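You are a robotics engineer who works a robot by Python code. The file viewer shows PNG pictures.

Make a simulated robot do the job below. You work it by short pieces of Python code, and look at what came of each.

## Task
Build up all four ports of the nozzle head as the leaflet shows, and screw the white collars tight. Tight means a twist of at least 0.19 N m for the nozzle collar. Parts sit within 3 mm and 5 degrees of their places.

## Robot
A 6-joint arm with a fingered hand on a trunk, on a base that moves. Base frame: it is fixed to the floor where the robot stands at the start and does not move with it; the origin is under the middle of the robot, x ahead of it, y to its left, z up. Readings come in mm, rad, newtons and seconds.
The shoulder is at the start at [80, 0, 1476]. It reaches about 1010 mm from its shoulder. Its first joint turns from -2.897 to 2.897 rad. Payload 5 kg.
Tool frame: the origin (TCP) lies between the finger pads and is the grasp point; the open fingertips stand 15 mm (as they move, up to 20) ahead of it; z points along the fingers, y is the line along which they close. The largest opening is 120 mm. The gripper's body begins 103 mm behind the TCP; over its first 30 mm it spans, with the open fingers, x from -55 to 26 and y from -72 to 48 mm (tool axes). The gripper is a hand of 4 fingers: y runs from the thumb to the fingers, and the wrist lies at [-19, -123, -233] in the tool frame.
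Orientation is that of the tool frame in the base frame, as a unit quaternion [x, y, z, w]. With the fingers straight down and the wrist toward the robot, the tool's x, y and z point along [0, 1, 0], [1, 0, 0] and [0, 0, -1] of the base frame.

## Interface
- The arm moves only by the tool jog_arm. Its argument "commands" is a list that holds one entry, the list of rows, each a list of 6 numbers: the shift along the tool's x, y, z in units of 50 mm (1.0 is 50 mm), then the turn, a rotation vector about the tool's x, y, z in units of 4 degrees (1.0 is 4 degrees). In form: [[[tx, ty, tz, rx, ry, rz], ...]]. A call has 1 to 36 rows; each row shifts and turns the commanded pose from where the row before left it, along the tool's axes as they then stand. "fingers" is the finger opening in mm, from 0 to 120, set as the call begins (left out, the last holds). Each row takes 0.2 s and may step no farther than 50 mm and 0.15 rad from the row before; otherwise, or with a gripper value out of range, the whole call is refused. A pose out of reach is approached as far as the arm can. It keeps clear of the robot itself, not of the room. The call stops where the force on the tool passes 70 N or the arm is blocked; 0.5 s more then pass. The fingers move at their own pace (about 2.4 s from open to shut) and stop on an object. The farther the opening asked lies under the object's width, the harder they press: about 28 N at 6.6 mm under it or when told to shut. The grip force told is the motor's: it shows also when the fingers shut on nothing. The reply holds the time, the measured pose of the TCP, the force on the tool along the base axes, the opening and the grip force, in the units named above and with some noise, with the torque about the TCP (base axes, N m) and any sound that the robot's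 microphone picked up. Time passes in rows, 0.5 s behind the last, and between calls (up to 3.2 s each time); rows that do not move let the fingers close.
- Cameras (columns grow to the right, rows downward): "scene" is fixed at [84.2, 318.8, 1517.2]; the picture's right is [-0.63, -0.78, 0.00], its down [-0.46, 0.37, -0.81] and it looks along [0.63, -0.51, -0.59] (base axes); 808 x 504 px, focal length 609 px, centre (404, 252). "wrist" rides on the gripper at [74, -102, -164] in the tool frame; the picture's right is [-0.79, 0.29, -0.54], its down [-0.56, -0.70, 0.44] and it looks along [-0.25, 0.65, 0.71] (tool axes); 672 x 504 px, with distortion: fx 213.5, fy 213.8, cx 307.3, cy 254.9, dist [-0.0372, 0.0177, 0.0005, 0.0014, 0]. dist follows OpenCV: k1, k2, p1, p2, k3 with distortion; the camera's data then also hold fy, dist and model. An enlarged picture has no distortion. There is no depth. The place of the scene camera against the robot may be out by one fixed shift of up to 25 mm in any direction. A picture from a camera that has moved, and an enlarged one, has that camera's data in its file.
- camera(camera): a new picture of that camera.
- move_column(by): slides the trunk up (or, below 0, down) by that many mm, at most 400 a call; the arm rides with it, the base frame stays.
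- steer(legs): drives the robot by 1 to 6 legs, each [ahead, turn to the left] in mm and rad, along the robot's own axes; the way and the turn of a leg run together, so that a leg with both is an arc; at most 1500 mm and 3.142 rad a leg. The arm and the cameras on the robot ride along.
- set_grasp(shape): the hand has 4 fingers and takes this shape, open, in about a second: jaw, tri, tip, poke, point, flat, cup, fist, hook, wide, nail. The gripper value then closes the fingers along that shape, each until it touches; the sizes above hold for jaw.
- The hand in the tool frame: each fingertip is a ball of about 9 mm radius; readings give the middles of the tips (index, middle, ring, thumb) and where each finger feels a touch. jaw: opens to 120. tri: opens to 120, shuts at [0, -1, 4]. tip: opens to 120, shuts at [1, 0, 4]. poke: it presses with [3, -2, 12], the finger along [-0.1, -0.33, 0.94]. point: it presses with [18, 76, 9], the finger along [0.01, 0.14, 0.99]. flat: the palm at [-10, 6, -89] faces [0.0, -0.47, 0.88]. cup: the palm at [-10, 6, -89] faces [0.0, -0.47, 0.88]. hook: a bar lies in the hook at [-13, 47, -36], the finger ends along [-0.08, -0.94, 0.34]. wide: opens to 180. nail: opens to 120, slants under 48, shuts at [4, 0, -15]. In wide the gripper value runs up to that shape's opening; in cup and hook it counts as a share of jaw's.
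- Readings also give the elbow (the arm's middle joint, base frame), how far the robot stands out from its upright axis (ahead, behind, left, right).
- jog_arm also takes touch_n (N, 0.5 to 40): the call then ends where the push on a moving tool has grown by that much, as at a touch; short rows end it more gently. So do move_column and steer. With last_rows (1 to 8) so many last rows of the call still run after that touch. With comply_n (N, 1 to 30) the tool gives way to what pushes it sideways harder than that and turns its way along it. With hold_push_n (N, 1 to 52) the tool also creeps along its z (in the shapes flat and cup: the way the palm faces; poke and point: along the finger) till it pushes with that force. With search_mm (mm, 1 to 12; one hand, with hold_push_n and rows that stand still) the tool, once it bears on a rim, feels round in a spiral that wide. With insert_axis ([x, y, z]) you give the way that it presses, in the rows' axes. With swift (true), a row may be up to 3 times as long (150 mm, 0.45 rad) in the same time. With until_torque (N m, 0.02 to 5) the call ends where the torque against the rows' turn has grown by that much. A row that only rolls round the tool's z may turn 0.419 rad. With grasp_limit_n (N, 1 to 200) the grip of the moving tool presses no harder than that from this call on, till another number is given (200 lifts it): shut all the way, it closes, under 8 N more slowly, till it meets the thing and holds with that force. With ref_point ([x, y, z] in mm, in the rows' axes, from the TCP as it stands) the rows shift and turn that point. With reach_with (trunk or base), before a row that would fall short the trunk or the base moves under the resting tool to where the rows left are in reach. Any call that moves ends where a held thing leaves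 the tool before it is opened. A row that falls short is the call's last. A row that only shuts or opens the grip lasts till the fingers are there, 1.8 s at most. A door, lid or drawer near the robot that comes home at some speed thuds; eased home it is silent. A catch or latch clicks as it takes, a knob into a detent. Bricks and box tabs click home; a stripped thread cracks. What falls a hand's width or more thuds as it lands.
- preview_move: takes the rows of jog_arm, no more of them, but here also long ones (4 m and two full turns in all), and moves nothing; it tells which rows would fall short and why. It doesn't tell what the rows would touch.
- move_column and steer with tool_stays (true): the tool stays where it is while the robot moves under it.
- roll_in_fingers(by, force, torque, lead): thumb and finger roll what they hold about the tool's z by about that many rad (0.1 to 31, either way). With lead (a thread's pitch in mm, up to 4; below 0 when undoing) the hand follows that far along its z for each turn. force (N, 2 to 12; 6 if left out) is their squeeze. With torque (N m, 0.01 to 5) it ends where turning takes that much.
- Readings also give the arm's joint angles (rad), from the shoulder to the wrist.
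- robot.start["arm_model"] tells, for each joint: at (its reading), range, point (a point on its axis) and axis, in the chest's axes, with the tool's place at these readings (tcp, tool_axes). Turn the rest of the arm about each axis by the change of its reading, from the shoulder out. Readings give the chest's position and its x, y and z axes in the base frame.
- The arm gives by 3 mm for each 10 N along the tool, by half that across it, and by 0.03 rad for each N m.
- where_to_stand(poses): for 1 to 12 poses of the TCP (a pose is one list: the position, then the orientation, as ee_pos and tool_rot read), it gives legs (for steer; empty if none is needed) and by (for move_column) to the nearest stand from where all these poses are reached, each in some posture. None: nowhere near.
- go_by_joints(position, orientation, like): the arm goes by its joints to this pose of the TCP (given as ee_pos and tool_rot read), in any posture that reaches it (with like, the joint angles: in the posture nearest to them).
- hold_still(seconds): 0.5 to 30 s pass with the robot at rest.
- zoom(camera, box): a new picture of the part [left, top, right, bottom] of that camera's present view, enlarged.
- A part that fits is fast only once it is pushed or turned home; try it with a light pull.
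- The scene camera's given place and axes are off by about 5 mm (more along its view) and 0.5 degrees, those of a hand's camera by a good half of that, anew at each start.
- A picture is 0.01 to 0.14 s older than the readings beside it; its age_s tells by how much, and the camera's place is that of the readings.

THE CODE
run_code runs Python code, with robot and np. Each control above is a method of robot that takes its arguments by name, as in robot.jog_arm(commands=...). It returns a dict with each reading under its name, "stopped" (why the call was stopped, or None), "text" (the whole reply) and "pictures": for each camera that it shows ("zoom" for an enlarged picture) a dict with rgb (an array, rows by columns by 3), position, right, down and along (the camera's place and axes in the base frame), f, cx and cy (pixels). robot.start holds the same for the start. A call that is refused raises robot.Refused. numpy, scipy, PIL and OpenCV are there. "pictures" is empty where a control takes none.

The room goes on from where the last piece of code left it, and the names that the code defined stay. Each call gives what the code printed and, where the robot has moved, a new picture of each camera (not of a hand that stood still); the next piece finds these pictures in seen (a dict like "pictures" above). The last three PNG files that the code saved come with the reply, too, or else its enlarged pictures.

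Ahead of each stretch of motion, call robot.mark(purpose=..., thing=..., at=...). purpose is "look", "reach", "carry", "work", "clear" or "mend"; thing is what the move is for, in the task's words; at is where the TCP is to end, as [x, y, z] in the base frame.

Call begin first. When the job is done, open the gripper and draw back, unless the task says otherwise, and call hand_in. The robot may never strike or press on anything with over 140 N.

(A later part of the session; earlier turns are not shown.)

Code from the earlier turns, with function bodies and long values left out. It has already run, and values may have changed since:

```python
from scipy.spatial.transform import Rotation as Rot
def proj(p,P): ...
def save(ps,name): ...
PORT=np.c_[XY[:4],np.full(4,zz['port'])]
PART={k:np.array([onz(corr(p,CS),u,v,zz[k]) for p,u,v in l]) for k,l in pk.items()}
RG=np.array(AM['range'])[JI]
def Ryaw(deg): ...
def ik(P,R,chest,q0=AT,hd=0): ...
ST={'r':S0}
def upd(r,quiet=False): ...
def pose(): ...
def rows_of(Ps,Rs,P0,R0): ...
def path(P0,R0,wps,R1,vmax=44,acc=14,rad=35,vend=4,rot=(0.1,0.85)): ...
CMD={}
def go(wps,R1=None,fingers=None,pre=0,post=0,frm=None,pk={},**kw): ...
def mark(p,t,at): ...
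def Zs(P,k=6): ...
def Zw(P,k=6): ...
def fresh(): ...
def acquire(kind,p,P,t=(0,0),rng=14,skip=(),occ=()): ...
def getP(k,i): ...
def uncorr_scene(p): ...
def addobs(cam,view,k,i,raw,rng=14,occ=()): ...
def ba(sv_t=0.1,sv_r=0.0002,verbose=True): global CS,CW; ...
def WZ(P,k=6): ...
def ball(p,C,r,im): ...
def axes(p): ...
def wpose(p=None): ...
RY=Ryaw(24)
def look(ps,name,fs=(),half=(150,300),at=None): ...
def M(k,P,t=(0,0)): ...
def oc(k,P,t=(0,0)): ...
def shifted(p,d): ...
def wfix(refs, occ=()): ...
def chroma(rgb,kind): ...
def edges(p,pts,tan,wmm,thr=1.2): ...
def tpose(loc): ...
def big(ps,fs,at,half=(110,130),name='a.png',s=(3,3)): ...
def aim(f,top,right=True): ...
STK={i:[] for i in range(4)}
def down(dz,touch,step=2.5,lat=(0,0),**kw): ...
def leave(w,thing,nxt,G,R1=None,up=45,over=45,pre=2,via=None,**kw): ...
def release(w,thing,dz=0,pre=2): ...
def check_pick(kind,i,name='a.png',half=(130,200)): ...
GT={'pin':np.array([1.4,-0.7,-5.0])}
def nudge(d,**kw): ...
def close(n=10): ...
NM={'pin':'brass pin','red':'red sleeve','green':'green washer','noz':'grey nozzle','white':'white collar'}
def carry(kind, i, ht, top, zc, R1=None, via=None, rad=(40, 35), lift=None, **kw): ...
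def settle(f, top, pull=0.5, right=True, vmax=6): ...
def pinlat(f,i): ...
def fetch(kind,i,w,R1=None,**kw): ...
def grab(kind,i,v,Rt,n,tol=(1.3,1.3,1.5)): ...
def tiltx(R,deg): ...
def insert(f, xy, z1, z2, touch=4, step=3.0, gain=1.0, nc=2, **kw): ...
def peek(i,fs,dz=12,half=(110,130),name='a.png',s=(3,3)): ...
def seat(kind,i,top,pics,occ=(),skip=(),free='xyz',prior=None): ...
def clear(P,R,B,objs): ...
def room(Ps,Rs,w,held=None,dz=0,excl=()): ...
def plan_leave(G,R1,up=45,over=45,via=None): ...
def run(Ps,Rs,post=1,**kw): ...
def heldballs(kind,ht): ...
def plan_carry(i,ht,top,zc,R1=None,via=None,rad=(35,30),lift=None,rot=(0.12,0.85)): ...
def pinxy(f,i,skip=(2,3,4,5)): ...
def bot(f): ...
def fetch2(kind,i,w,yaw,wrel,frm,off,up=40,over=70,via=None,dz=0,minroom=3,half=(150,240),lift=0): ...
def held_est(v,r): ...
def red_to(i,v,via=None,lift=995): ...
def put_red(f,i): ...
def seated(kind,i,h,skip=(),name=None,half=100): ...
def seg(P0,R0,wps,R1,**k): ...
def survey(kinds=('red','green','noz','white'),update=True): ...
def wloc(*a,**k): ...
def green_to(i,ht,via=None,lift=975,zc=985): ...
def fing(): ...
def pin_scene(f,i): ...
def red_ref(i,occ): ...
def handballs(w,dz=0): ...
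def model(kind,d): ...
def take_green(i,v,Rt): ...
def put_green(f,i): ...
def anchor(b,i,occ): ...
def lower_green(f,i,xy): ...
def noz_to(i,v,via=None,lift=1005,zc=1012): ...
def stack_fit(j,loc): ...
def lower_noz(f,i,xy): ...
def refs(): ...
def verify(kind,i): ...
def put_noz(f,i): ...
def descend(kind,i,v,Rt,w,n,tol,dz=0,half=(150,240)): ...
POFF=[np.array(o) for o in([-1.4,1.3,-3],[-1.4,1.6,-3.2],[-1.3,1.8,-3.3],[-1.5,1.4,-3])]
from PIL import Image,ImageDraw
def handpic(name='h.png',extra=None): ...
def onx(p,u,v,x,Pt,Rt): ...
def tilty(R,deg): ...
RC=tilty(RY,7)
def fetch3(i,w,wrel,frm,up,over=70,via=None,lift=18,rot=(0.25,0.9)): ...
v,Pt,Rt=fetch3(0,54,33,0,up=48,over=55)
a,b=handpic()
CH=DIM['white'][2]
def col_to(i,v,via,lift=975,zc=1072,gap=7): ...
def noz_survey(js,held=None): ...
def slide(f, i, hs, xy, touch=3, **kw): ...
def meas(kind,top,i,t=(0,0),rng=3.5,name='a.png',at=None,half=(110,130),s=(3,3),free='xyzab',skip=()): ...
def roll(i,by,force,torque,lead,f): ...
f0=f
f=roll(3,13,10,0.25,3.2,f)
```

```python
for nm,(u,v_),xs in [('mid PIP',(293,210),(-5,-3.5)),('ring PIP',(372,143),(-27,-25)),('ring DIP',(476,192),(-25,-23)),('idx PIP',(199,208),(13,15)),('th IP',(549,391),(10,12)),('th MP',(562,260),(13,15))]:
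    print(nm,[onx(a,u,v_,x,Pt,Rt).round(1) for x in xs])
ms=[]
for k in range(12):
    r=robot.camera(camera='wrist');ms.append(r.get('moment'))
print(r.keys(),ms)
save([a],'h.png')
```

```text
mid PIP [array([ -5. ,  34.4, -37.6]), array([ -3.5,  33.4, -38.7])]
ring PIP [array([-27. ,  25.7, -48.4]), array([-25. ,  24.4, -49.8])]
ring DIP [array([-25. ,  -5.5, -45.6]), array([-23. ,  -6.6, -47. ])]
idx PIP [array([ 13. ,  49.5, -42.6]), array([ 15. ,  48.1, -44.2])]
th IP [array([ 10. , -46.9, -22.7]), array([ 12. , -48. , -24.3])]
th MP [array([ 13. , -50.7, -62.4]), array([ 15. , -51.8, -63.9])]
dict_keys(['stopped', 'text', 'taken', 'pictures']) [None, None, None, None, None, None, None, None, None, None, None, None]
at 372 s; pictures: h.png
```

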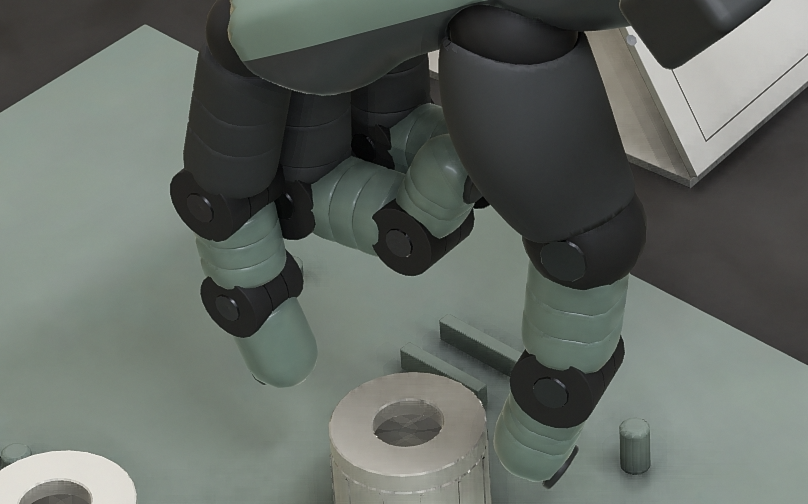

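```python
from scipy.ndimage import map_coordinates,gaussian_filter1d
def unwrap(p,top,r=19.2):
    ph=np.radians(np.arange(0,360,0.25));zs=np.linspace(-8,-34,54)
    X=np.array([[top+[r*np.cos(q),r*np.sin(q),z] for q in ph] for z in zs]).reshape(-1,3)
    uv=proj(p,X);g=p['rgb'].astype(float).mean(2);im=map_coordinates(g,[uv[:,1],uv[:,0]],order=1,cval=0).reshape(len(zs),-1)
    d=np.array(p['position'])-top;vis=(np.cos(ph)*d[0]+np.sin(ph)*d[1])/np.hypot(*d[:2])>0.35
    return ph,im,vis
def seams(f,i,show=None):
    out=[];ims=[]
    for p in f['pics']:
        ph,im,vis=unwrap(p,f['P']);hp=im-gaussian_filter1d(im,6,axis=1,mode='wrap');pr=np.median(hp,axis=0)*vis
        ims.append(np.repeat(np.clip(im*vis,0,255),3,axis=0))
        from scipy.signal import find_peaks
        k,_=find_peaks(-pr,height=2.0,distance=20);out.append([(round(float(np.degrees(ph[j])),1),round(float(-pr[j]))) for j in k])
    print('  seams',out)
    if show:Image.fromarray(np.vstack(ims).astype(np.uint8)).save(show)
    return out
s0=seams(f0,3);s1=seams(f,3,'u.png')
```

```text
seams [[(97.2, 19), (155.0, 18), (185.8, 17)], [(126.5, 16), (157.5, 32), (185.2, 10)]]
  seams [[(97.2, 16), (155.2, 4)], [(65.0, 22), (97.2, 33), (128.5, 3), (152.8, 7), (159.8, 3)]]
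at 372 s; pictures: u.png
```

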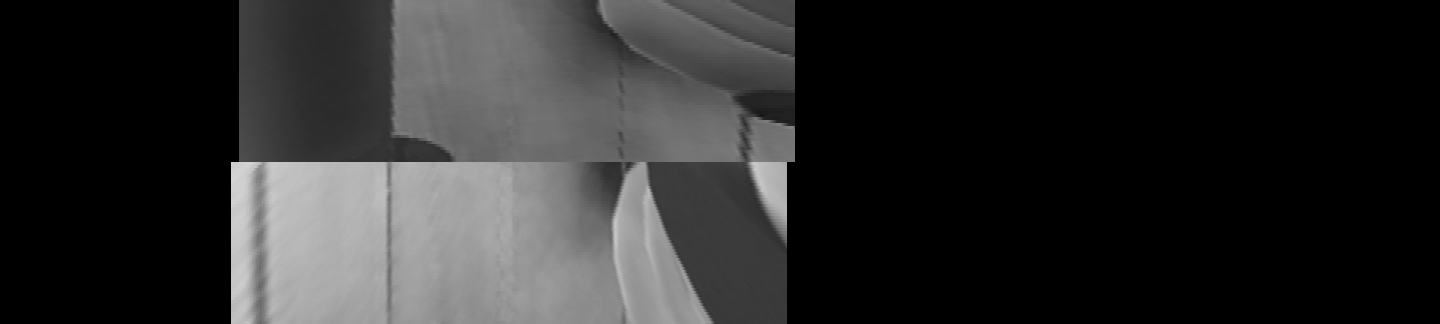

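```python
GTF=np.array([2.2,-1.4,-6.0]);OFC=np.array([-2.1,2.0,-3.6])
def resync(f): CMD['P']=f['Pt']-OFC;CMD['R']=pose()[1]
def mz(n=5,axis=None):
    m=[];F=[]
    for k in range(n):
        r=robot.hold_still(seconds=0.5);ST['r']=r;m.append(r['moment']);F.append(r.get('mean force') or r['contact_force'])
    m=np.array(m);F=np.mean(F,0);d=(pose()[0]+pose()[1]@GTF*0-axis)/1000 if axis is not None else np.zeros(3)
    print('   moment',m.mean(0).round(3),'+-',m.std(0).round(3),'force',F.round(2),'z list',m[:,2]);return m.mean(0),F
def yaw_of(R): return np.degrees(np.arctan2(R[1,1],R[0,1]))
def twist(i,f,deg,step=2.0,tq=0.26,**kw):
    # turn clockwise about the collar's own axis
    P0,R0=CMD['P'].copy(),CMD['R'];c=f['P']-(f['Pt']-P0);Ps=[];Rs=[]
    angs=np.cumsum(deg) if hasattr(deg,'__len__') else np.arange(step,deg+0.01,step)
    for a_ in angs:
        Q=Rot.from_euler('z',-a_,degrees=True).as_matrix();Ps.append(c+Q@(P0-c)-[0,0,3*a_/360*0.5]);Rs.append(Q@R0)
    y0=yaw_of(pose()[1]);mark('work','white collar',Ps[-1])
    r=upd(robot.jog_arm(commands=[rows_of(Ps,Rs,P0,R0)],until_torque=tq,**kw));print(r['text'])
    print('   hand turned',y0-yaw_of(pose()[1]));return r
resync(f);print(yaw_of(CMD['R']),CMD['P'])
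R1=tilty(Ryaw(yaw_of(CMD['R'])+4),7);G=f['P']-R1@GTF-OFC;print(G-CMD['P'],np.degrees(Rot.from_matrix(CMD['R'].T@R1).as_rotvec()))
for yw in (-15,-25,-35,-45):
    Ry_=tilty(Ryaw(yw),7);Gy=f['P']-Ry_@GTF;room([Gy,Gy+[0,0,.1]],[Ry_,Ry_],34,excl=[('port',3)])
mark('work','white collar',G)
r=go([G],R1,pk=dict(acc=2,vmax=2,vend=2,rot=(0,1)))
g=meas('white',f['P'],3,rng=1.5,half=(200,240),s=(2,2))
```

```text
-18.64110316522109 [ 730.6  -487.15  958.65]
[-2.28 -0.58 -1.14] [-3.42  1.25 -4.4 ]
  room: leaflet (102, array([ 726., -486.,  954.])) parts (32, 'green', array([ 726., -486.,  954.])) held (999,)
  room: leaflet (106, array([ 726., -486.,  954.])) parts (25, 'noz', array([ 726., -486.,  954.])) held (999,)
  room: leaflet (110, array([ 726., -486.,  954.])) parts (17, 'noz', array([ 726., -486.,  954.])) held (999,)
  room: leaflet (113, array([ 725., -486.,  954.])) parts (9, 'noz', array([ 725., -486.,  954.])) held (999,)
t 372.8 pos [725.8, -488.5, 955.1] yaw -14.8 z [0.0365, 0.1162] F [0.3, -0.6, -0.2] M [-0.05, 0.01, -0.01] w 46.3 g 0.0 stop None
   rows 2 meas-cmd [-2.52 -0.77 -2.4 ] [-0.09 -0.3  -0.19]
  wloc n 4 shift [-1.23  1.34  1.51] rot [ 0.14  0.21 -0.04] med 0.079
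white top-port [-0.01 -0.11 30.24] bottom-port [-0.06 -0.25 -6.83] tilt [-0.22  0.07] n 177 good 0.81 | in tool [ 2.9  -1.54 -4.21] tool-cmd [-2.05  0.92 -2.04]
at 373 s; pictures: scene, wrist, a.png
```

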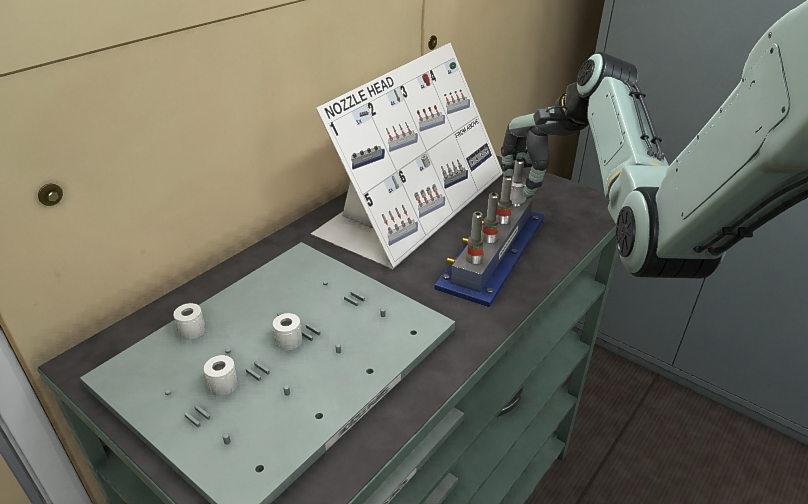

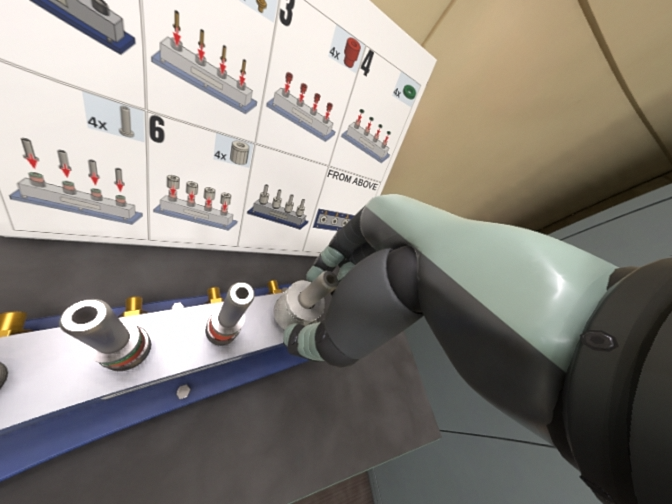

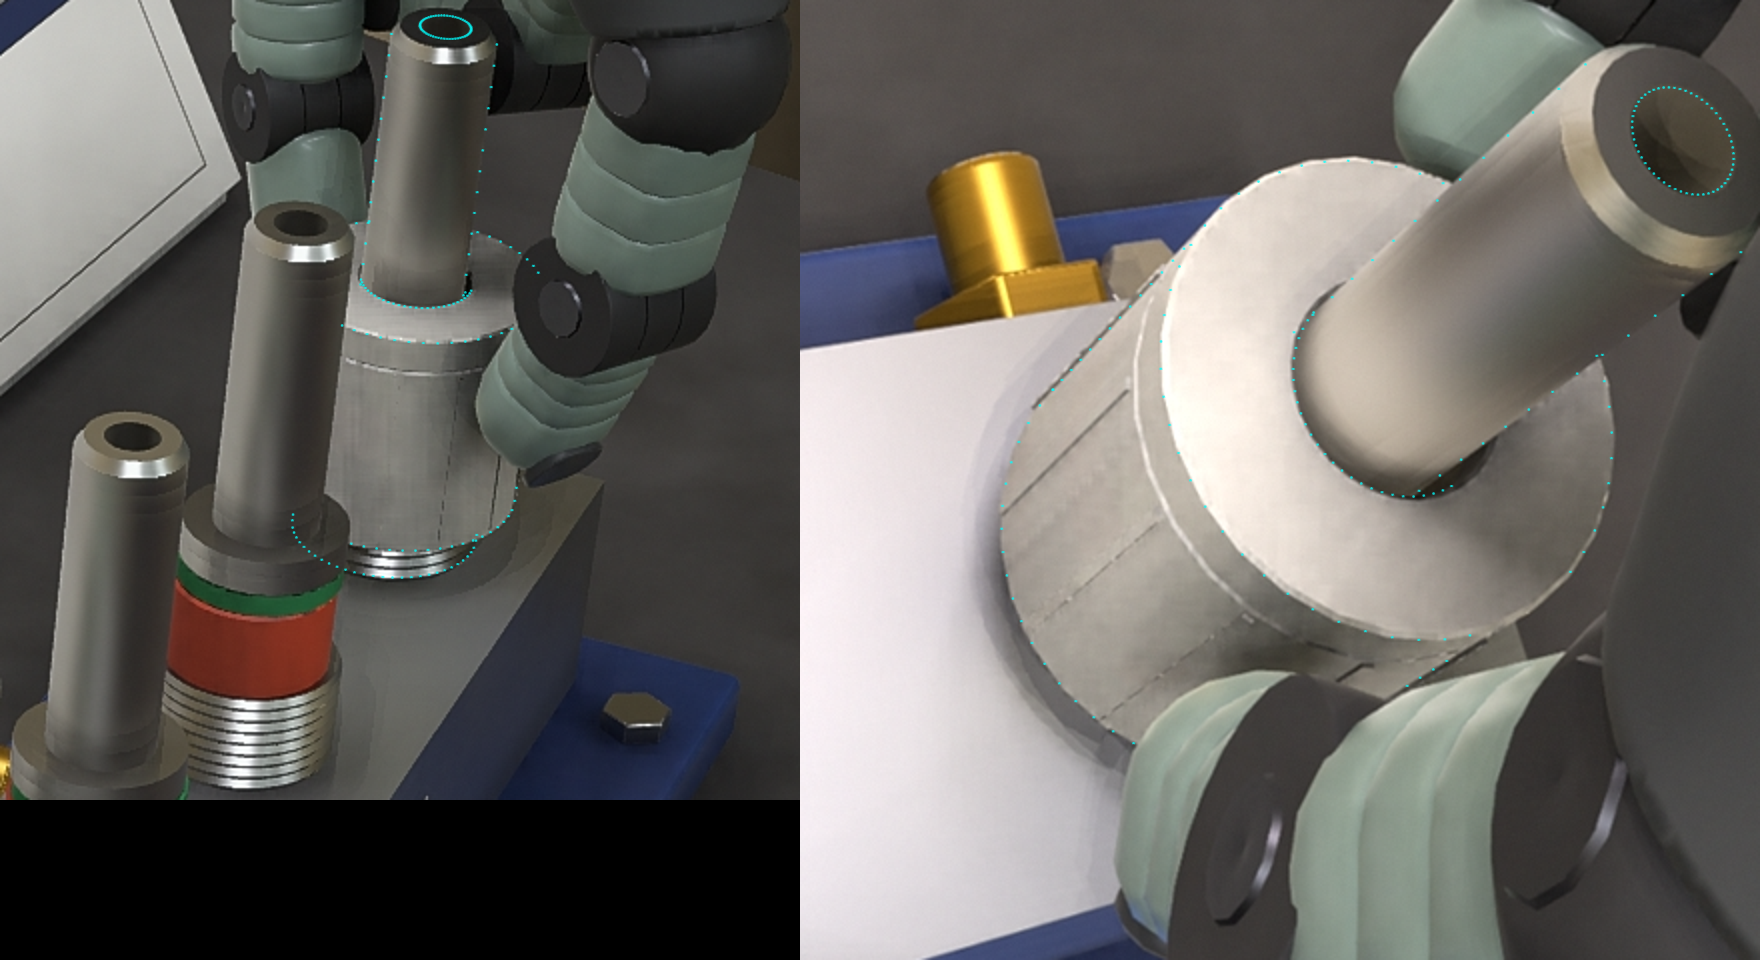

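```python
close(22)
mA,FA=mz(3)
r=twist(3,g,26,step=2.0,tq=0.25)
mB,FB=mz(4)
h=meas('white',g['P'],3,rng=1.5,half=(200,240),s=(2,2));seams(g,3);seams(h,3,'u.png')
```

```text
t 374.0 pos [726.0, -488.1, 954.4] yaw -15.0 z [0.0366, 0.1162] F [0.0, -2.0, 0.5] M [-0.01, -0.07, -0.09] w 31.2 g 21.7 stop None
    [2.0, 24.1, 4.8] [-0.2, -25.9, 2.9] [[2.3, 17.7, 4.9], None, None, [0.7, -18.8, 2.6]] [0.23, -0.5, 0.13]
   moment [-0.02  0.   -0.06] +- [0.   0.01 0.02] force [ 0.27 -2.21  0.02] z list [-0.06 -0.08 -0.04]
t 377.2 pos [727.0, -485.8, 954.0] yaw -22.6 z [0.047, 0.113] F [0.2, -1.2, 1.9] M [0.06, -0.06, 0.35] w 29.0 g 22.1 stop stopped in row 5: the torque grew by the amount asked; the commanded pose is now the measured one
clock: 377.2
ee_pos: [727.0, -485.8, 954.0]
tool_rot: [0.83, 0.554, 0.051, -0.034]
contact_force: [0.2, -1.2, 1.9]
moment: [0.06, -0.06, 0.35]
width: 29.0
gripper_force: 22.1
shape: tip
fingertips: [[0.9, 23.6, 5.2], [-10.8, -3.4, -68.8], [-33.1, -4.8, -78.2], [-3.1, -25.6, 2.9]]
touch: [[0.0, 19.0, 4.6], -, -, [-1.4, -19.9, 2.7]]
joint angles: [0.737, 0.454, 0.0, 1.398, 0.279, -1.257, -0.248]
elbow: [332.7, -270.7, 1129.1]
joints allow a turn about the tool's z of: [2.094, -1.222]
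trunk travel left (down, up): [-755.0, 85.0]
robot x, y, heading: [88.1, -140.0, 0.061]
stands out: [672.0, 296.0, 338.0, 460.0]
chest position: [86.9, -142.4, 1475.0]
chest axes: [[0.9983, 0.0579, 0.0], [-0.0579, 0.9983, 0.0003], [0.0, -0.0003, 1.0]]
stopped in row 5: the torque grew by the amount asked; the commanded pose is now the measured one
   hand turned 7.473017470852859
   moment [ 0.01 -0.03  0.39] +- [0.02 0.04 0.03] force [ 0.52 -1.64  0.65] z list [0.34 0.4  0.4  0.41]
  wloc n 4 shift [-0.04  0.43  0.95] rot [ 0.19  0.11 -0.09] med 0.074
white top-port [-0.    0.08 30.33] bottom-port [-0.03 -0.   -6.74] tilt [-0.13  0.04] n 152 good 0.84 | in tool [ 2.31 -2.08 -4.69] tool-cmd [-1.67  1.39 -2.36]
  seams [[(97.2, 17), (155.2, 6)], [(96.5, 28), (110.2, 2), (127.5, 14), (155.2, 7), (162.8, 4), (177.5, 3)]]
  seams [[(97.5, 16)], [(64.8, 20), (97.2, 27), (128.5, 4), (155.8, 2)]]
at 379 s; pictures: scene, wrist, a.png, u.png
```

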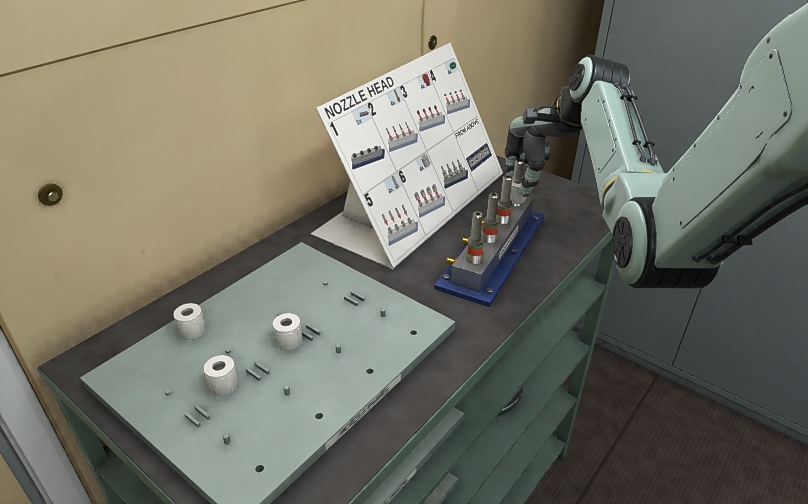

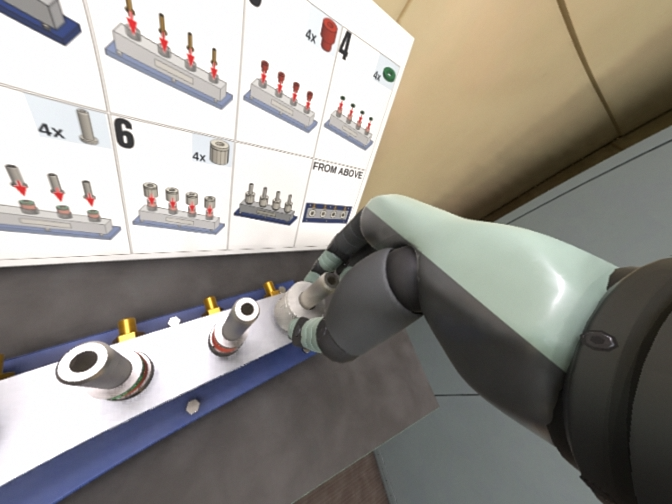

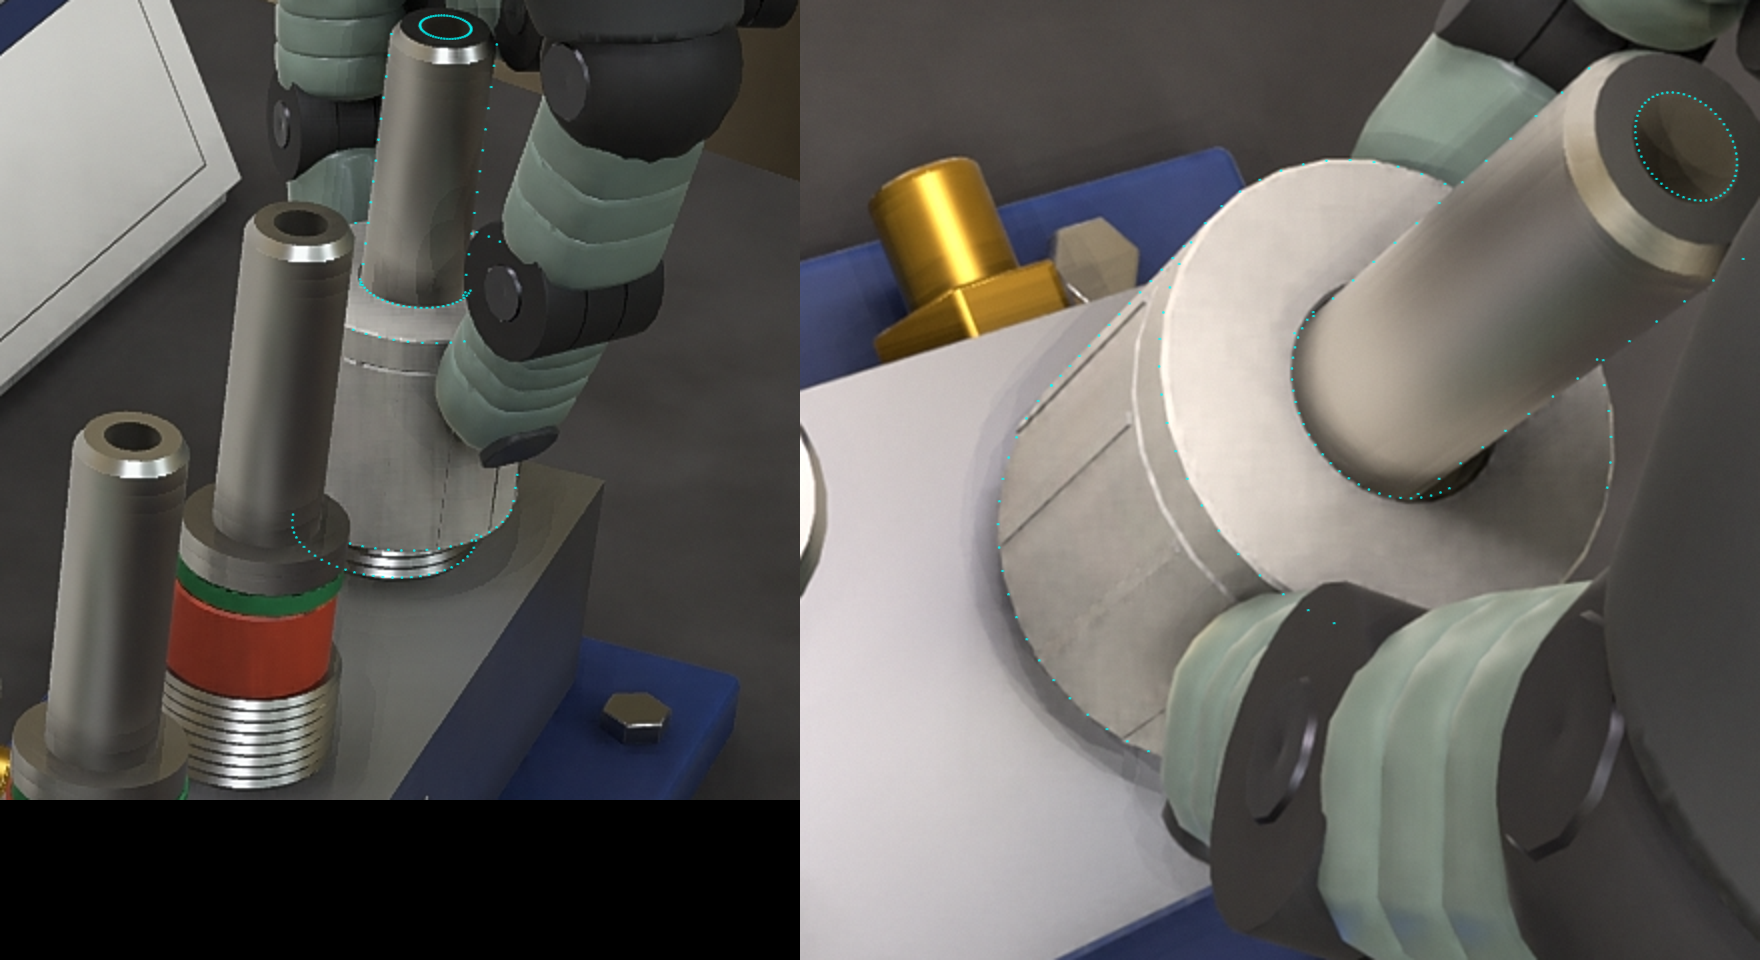

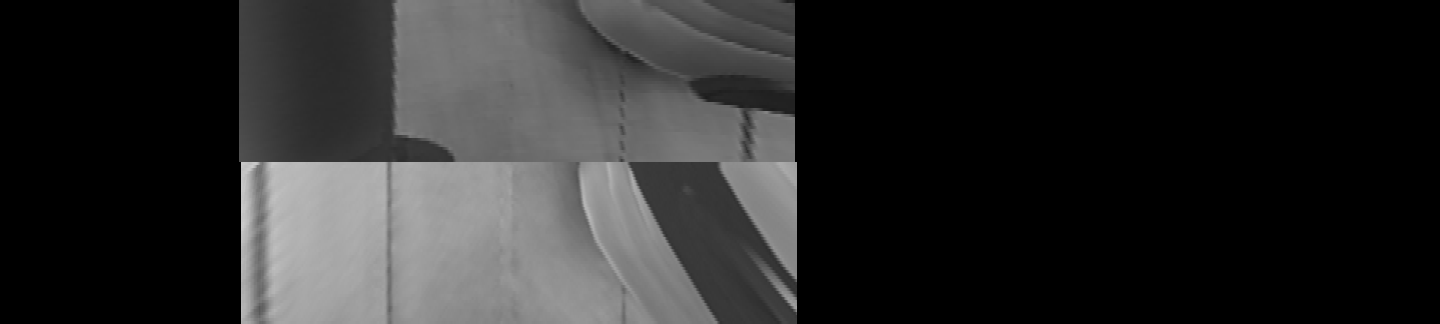

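```python
STK[3].append(('white',np.r_[PORT[3][:2],h['P'][2]]))
resync(h)
RK=tilty(Ryaw(42),7)
for i in range(3):
    for hh in (30,120):
        G=PORT[i]+[0,0,hh]-RK@GT['white']-OFC
        pr=robot.preview_move(commands=[rows_of([G],[RK],CMD['P'],CMD['R'])]);q,e=ik(G,RK,np.array([86.6,-141.2,1474.8]),np.array(ST['r']['joint angles']),0.058);print(i,hh,pr['text'][:60].replace('\n',' | '),q.round(2),round(e,1))
print(RG)
def fetch3(i,w,wrel,frm,up,over=70,via=None,lift=18,rot=(0.25,0.9)):
    kind='white';G=PART[kind][i]-RC@GT[kind]-np.array([-2.9,1.3,-3.8])+[0,0,lift];P0=CMD['P'].copy()
    wps=[np.r_[P0[:2],P0[2]+up]]+([] if via is None else via)+[np.r_[G[:2],G[2]+over],G]
    Ps,Rs=path(P0,CMD['R'],wps,RC,acc=11,vmax=44,rad=[min(up*0.25,26)]+[80]*(len(wps)-3)+[min(over*0.55,40)],vend=3,rot=rot);Ps=[P0]+Ps;Rs=[CMD['R']]+Rs
    print([tuple(np.r_[p,yaw_of(R_)].round().astype(int).tolist()) for p,R_ in zip(Ps,Rs)])
    if room(Ps,Rs,w,excl=[(kind,i),('port',frm)])<3:print('no room');return None,None,None
    if wrel:release(wrel,NM[STK[frm][-1][0]])
    mark('reach',NM[kind],G-[0,0,lift]);run(Ps,Rs,fingers=w)
    return check_pick(kind,i,half=(150,240))
survey(['white'])
v,Pt,Rt=fetch3(1,54,46,3,up=98,over=55,via=[np.array([668,-235,1052.])],rot=(0.2,0.85))
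```

```text
Traceback (most recent call last):
  File "code115", line 7, in <module>
    pr=robot.preview_move(commands=[rows_of([G],[RK],CMD['P'],CMD['R'])]);q,e=ik(G,RK,np.array([86.6,-141.2,1474.8]),np.array(ST['r']['joint angles']),0.058);print(i,hh,pr['text'][:60].replace('\n',' | '),q.round(2),round(e,1))
                                                                              ~~^^^^^^^^^^^^^^^^^^^^^^^^^^^^^^^^^^^^^^^^^^^^^^^^^^^^^^^^^^^^^^^^^^^^^^^^^^^^^
  File "code11", line 21, in ik
    s=least_squares(r,np.clip(q0,RG[:,0]+1e-3,RG[:,1]-1e-3),bounds=(RG[:,0],RG[:,1]));return s.x,np.linalg.norm(s.fun)
                      ~~~~~~~^^^^^^^^^^^^^^^^^^^^^^^^^^^^^^
ValueError: operands could not be broadcast together with shapes (7,) (6,) (6,)
at 379 s; pictures: scene, wrist
```

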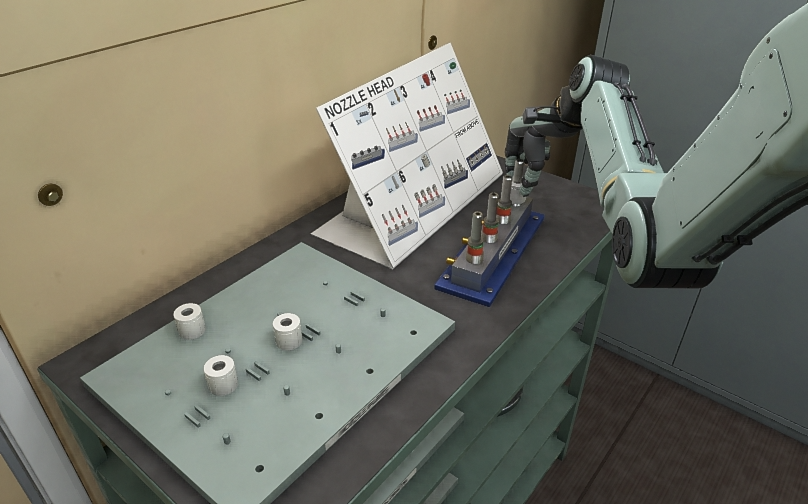

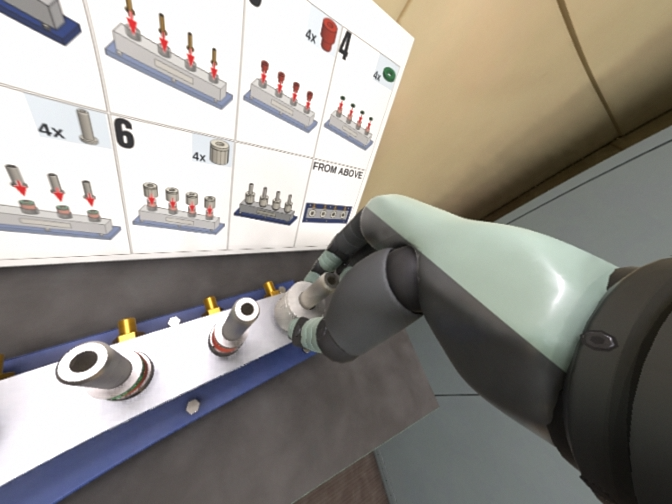

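```python
print(len(STK[3]))
q0=np.delete(np.array(ST['r']['joint angles']),2)
for i in range(3):
    for hh in (30,120):
        G=PORT[i]+[0,0,hh]-RK@GT['white']-OFC
        pr=robot.preview_move(commands=[rows_of([G],[RK],CMD['P'],CMD['R'])]);q,e=ik(G,RK,np.array([86.6,-141.2,1474.8]),q0,0.058);print(i,hh,pr['text'][:60].replace('\n',' | '),q.round(2),round(e,1))
print(RG)
def fetch3(i,w,wrel,frm,up,over=70,via=None,lift=18,rot=(0.25,0.9)):
    kind='white';G=PART[kind][i]-RC@GT[kind]-np.array([-2.9,1.3,-3.8])+[0,0,lift];P0=CMD['P'].copy()
    wps=[np.r_[P0[:2],P0[2]+up]]+([] if via is None else via)+[np.r_[G[:2],G[2]+over],G]
    Ps,Rs=path(P0,CMD['R'],wps,RC,acc=11,vmax=44,rad=[min(up*0.25,26)]+[80]*(len(wps)-3)+[min(over*0.55,40)],vend=3,rot=rot);Ps=[P0]+Ps;Rs=[CMD['R']]+Rs
    print([tuple(np.r_[p,yaw_of(R_)].round().astype(int).tolist()) for p,R_ in zip(Ps,Rs)])
    if room(Ps,Rs,w,excl=[(kind,i),('port',frm)])<3:print('no room');return None,None,None
    if wrel:release(wrel,NM[STK[frm][-1][0]])
    mark('reach',NM[kind],G-[0,0,lift]);run(Ps,Rs,fingers=w)
    return check_pick(kind,i,half=(150,240))
survey(['white'])
v,Pt,Rt=fetch3(1,54,46,3,up=98,over=55,via=[np.array([668,-235,1052.])],rot=(0.2,0.85))
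```

```text
5
0 30 every row is in reach | fingertips at the last pose, as now be [ 0.65  0.35  1.58  0.67 -1.8  -1.08] 0.0
0 120 every row is in reach | fingertips at the last pose, as now be [ 0.65  0.43  1.73  0.72 -1.98 -0.92] 0.0
1 30 every row is in reach | fingertips at the last pose, as now be [ 0.71  0.5   1.34  0.67 -1.76 -1.19] 0.0
1 120 every row is in reach | fingertips at the last pose, as now be [ 0.71  0.56  1.51  0.71 -1.94 -1.03] 0.0
2 30 every row is in reach | fingertips at the last pose, as now be [ 0.76  0.67  1.03  0.66 -1.69 -1.31] 0.0
2 120 every row is in reach | fingertips at the last pose, as now be [ 0.76  0.71  1.23  0.69 -1.87 -1.16] 0.0
[[-2.86  2.86]
 [-1.15  2.16]
 [ 0.03  2.57]
 [-2.86  2.86]
 [-2.01  2.01]
 [-3.    3.  ]]
[(729, -488, 959, -22), (729, -488, 966, -22), (729, -488, 985, -22), (729, -488, 1014, -22), (727, -481, 1052, -22), (717, -439, 1056, -22), (707, -397, 1055, -21), (697, -355, 1054, -17), (687, -313, 1053, -11), (679, -270, 1051, -5), (675, -227, 1047, 2), (675, -184, 1040, 9), (680, -142, 1030, 15), (685, -100, 1020, 20), (691, -58, 1011, 23), (696, -19, 1001, 24), (700, 12, 990, 24), (701, 24, 968, 24), (702, 24, 950, 24), (702, 24, 939, 24), (702, 24, 936, 24)]
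  room: leaflet (99, array([ 729., -488.,  959.])) parts (28, 'noz', array([ 729., -488.,  959.])) held (999,)
t 380.8 pos [727.2, -487.7, 954.8] yaw -23.3 z [0.0477, 0.1126] F [0.2, -0.1, -0.6] M [0.02, 0.0, -0.01] w 47.1 g 0.1 stop None
t 385.2 pos [703.8, 26.1, 929.1] yaw 23.3 z [-0.0427, 0.1094] F [-0.4, -0.2, 0.1] M [-0.02, -0.02, 0.01] w 53.7 g 0.1 stop None
   rows 21 meas-cmd [ 2.25  1.81 -7.11]
  wloc n 3 shift [-1.04 -0.09  1.48] rot [-0.04 -0.04 -0.09] med 0.057
white 1 top in tool [ 2.11 -8.47 11.2 ] tool-cmd [ 3.46  2.7  -5.57] tips [0.1, 35.7, 5.3] [-0.6, -36.6, 2.7]
at 385 s; pictures: scene, wrist, a.png
```

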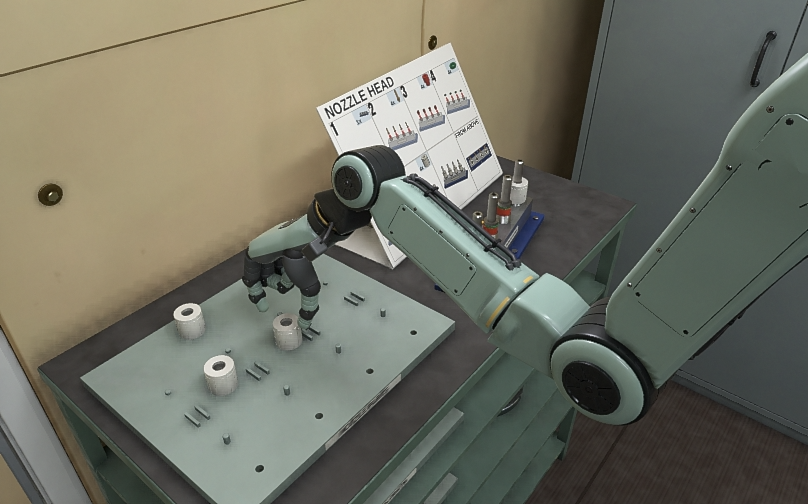

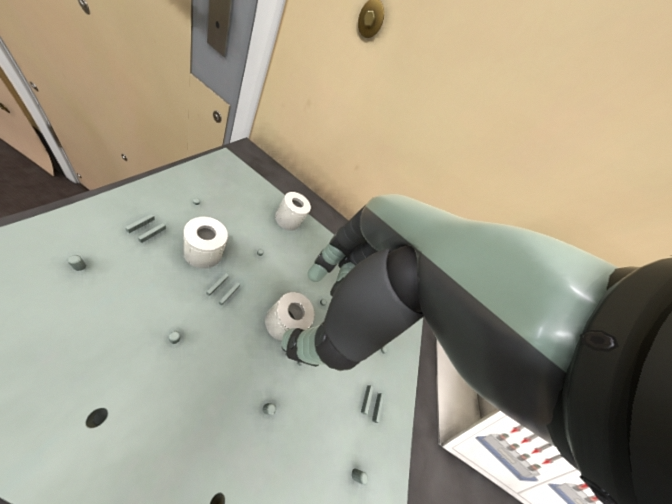

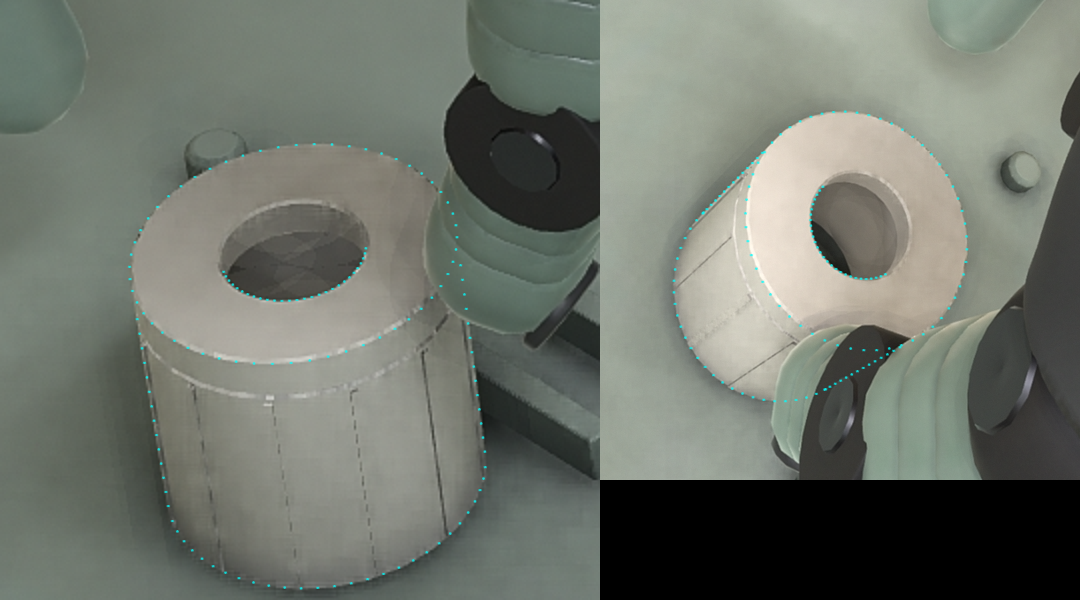

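```python
CMD['R']=pose()[1];CMD['P']=Pt-np.array([-2.4,1.4,-4.4])
v=descend('white',1,v,Rt,54,10,(1.3,1.6,1.5));print(v)
```

```text
verify [-0.01  0.03  0.  ] 112 0.96
  room: leaflet (177, array([707.,  26., 935.])) parts (74, 'white', array([707.,  26., 935.])) held (999,)
t 386.2 pos [697.8, 25.8, 912.0] yaw 23.3 z [-0.0427, 0.1094] F [-0.6, -0.8, 0.4] M [0.01, 0.03, 0.0] w 53.7 g 0.1 stop None
   rows 4 meas-cmd [-3.02  1.46 -5.83]
  wloc n 3 shift [-1.73  0.8   1.06] rot [-0.16  0.06 -0.17] med 0.057
white 1 top in tool [ 2.63 -1.43 -6.5 ] tool-cmd [-2.81  1.29 -4.87] tips [0.1, 35.7, 5.3] [-0.6, -36.6, 2.7]
t 386.8 pos [698.3, 24.3, 915.7] yaw 23.3 z [-0.0427, 0.1094] F [0.1, 0.3, -0.2] M [-0.02, -0.02, 0.0] w 53.7 g 0.0 stop None
  wloc n 3 shift [-1.01  1.46 -0.05] rot [-0.14  0.05 -0.07] med 0.057
white 1 top in tool [ 3.45 -1.91 -4.63] tool-cmd [-2.52  0.61 -4.36] tips [0.1, 35.7, 5.3] [-0.6, -36.6, 2.7]
t 388.5 pos [698.3, 24.3, 915.6] yaw 23.3 z [-0.0427, 0.1094] F [0.0, -0.2, 0.7] M [0.02, -0.03, -0.01] w 33.0 g 9.9 stop None
    [1.7, 23.7, 4.7] [0.0, -28.0, 3.2] [[2.7, 16.5, 4.4], None, None, [1.7, -20.8, 4.1]] [0.01, -0.23, 0.23]
[ 3.45 -1.91 -4.63]
at 389 s; pictures: scene, wrist, a.png
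```

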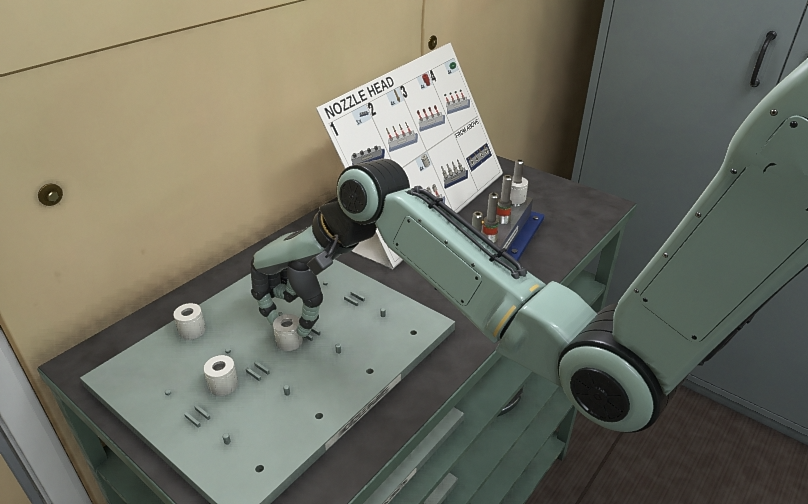

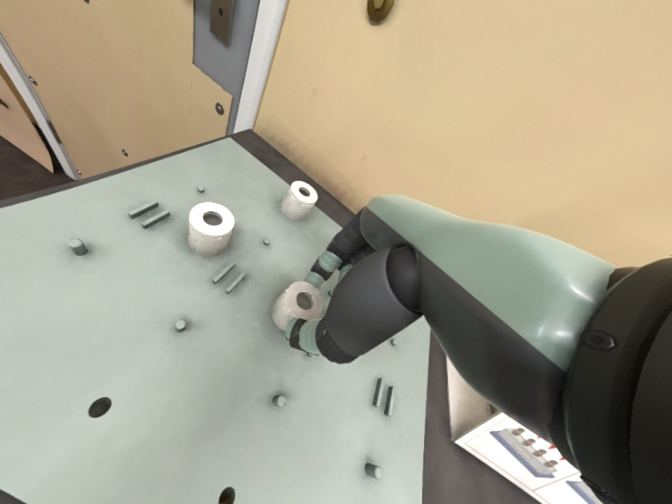

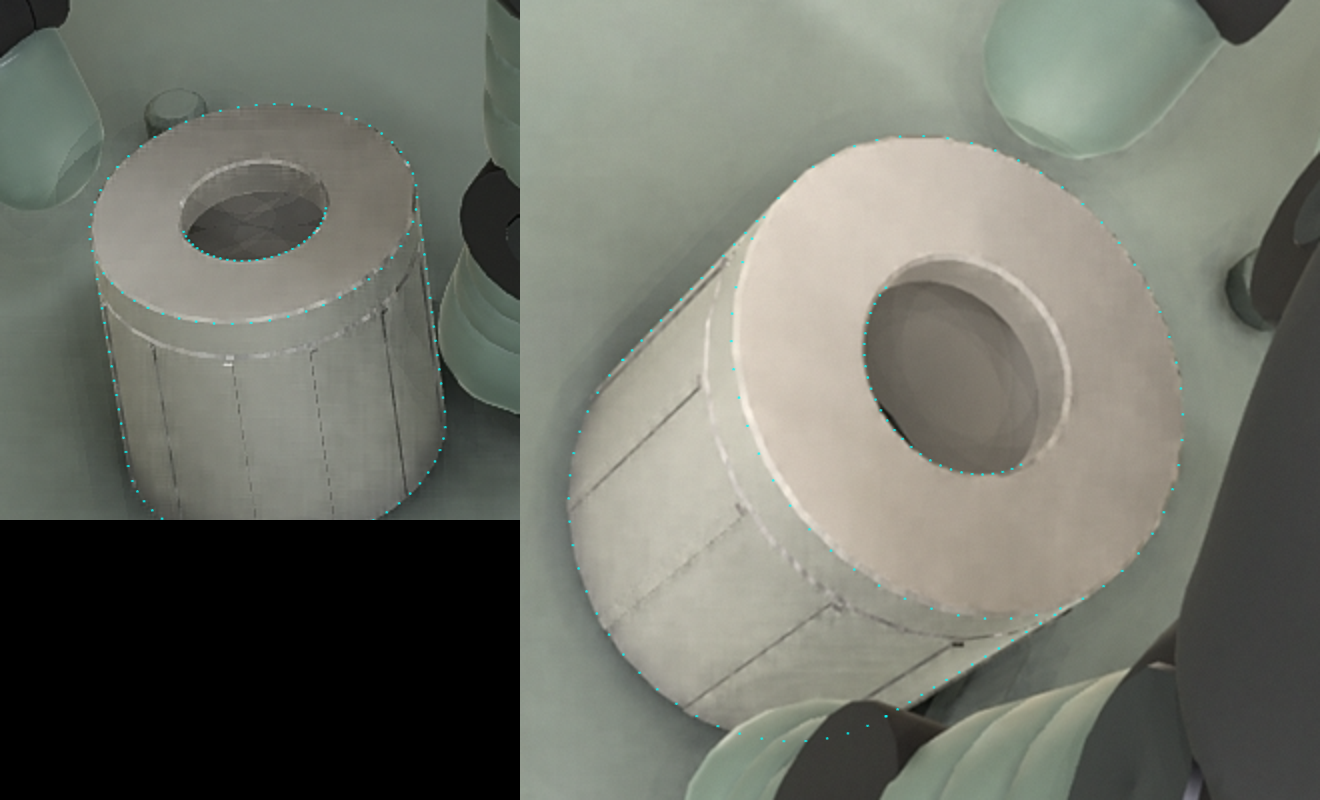

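```python
def col_to(i,v,via,yaw,lift=975,zc=1068,gap=7,rot=(0.4,0.93)):
    ft=np.array(ST['r']['fingertips']);ht=np.array([v[0]+0.3,(ft[0,1]+ft[3,1])/2-0.8,v[2]-0.1])
    R1=Rot.from_euler('z',yaw-yaw_of(CMD['R']),degrees=True).as_matrix()@CMD['R']
    top=np.r_[(STK[i][3][1][:2]*0.7+PORT[i][:2]*0.3),PORT[i][2]+73.8+CH+gap]
    POFF[i]=np.array([-1.9,2.0,-3.8])
    Ps,Rs=plan_carry(i,ht,top,zc,via=via,lift=lift,R1=R1,rot=rot,rad=(30,14))
    hb=heldballs('white',np.zeros(3));hb[:,:3]=hb[:,:3]@(RC.T@RY).T+ht
    print([tuple(np.r_[p,yaw_of(R_)].round().astype(int).tolist()) for p,R_ in zip(Ps,Rs)])
    pr=robot.preview_move(commands=[rows_of(Ps[1:],Rs[1:],Ps[0],Rs[0])])['text'];print(pr[:100])
    if room(Ps,Rs,40,held=hb,excl=[('port',i)])>5 and pr.startswith('every row'):
        mark('carry','white collar',Ps[-1]-[0,0,CH+gap+73.8-36.4]);r=run(Ps,Rs);print(r['fingertips'],r.get('touch'))
        return meas('white',top,i,rng=6,half=(200,240),s=(2,2))
f=col_to(2,v,[np.array([668,-235,1068.])],42)
```

```text
[(701, 24, 919, 23), (701, 24, 925, 23), (701, 24, 939, 23), (701, 21, 962, 23), (698, 0, 983, 23), (694, -36, 997, 23), (689, -73, 1010, 23), (684, -110, 1023, 23), (679, -147, 1036, 24), (675, -183, 1049, 25), (673, -221, 1059, 28), (675, -260, 1066, 32), (680, -299, 1068, 36), (687, -337, 1068, 39), (693, -368, 1068, 41), (698, -394, 1068, 42), (702, -415, 1068, 42), (703, -424, 1058, 42), (703, -424, 1049, 42), (703, -424, 1046, 42)]
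every row is in reach
fingertips at the last pose, as now bent (base frame): [[719.0, -406.0, 1037.0
  room: leaflet (115, array([ 681., -134., 1032.])) parts (48, 'noz', array([ 677., -273., 1066.])) held (32, 'noz', array([ 689., -347., 1068.]))
t 392.8 pos [701.6, -422.9, 1042.7] yaw 41.9 z [-0.0817, 0.0912] F [0.7, 0.3, -0.3] M [-0.01, 0.02, -0.01] w 32.1 g 4.5 stop None
   rows 20 meas-cmd [-1.74  1.22 -3.59]
[[1.7, 23.7, 4.7], [-11.0, -3.5, -68.3], [-34.0, -6.6, -76.0], [2.1, -28.2, 2.8]] [[3.0, 18.0, 5.1], None, None, [1.3, -20.6, 5.4]]
  wloc n 7 shift [-2.07  1.31  2.55] rot [-0.02  0.14 -0.1 ] med 0.093
white top-port [ -0.71   2.64 117.94] bottom-port [-1.1   2.22 80.88] tilt [-0.66  0.61] n 238 good 0.87 | in tool [ 4.84 -2.71 -4.35] tool-cmd [-1.3   3.44 -3.5 ]
at 393 s; pictures: scene, wrist, a.png
```

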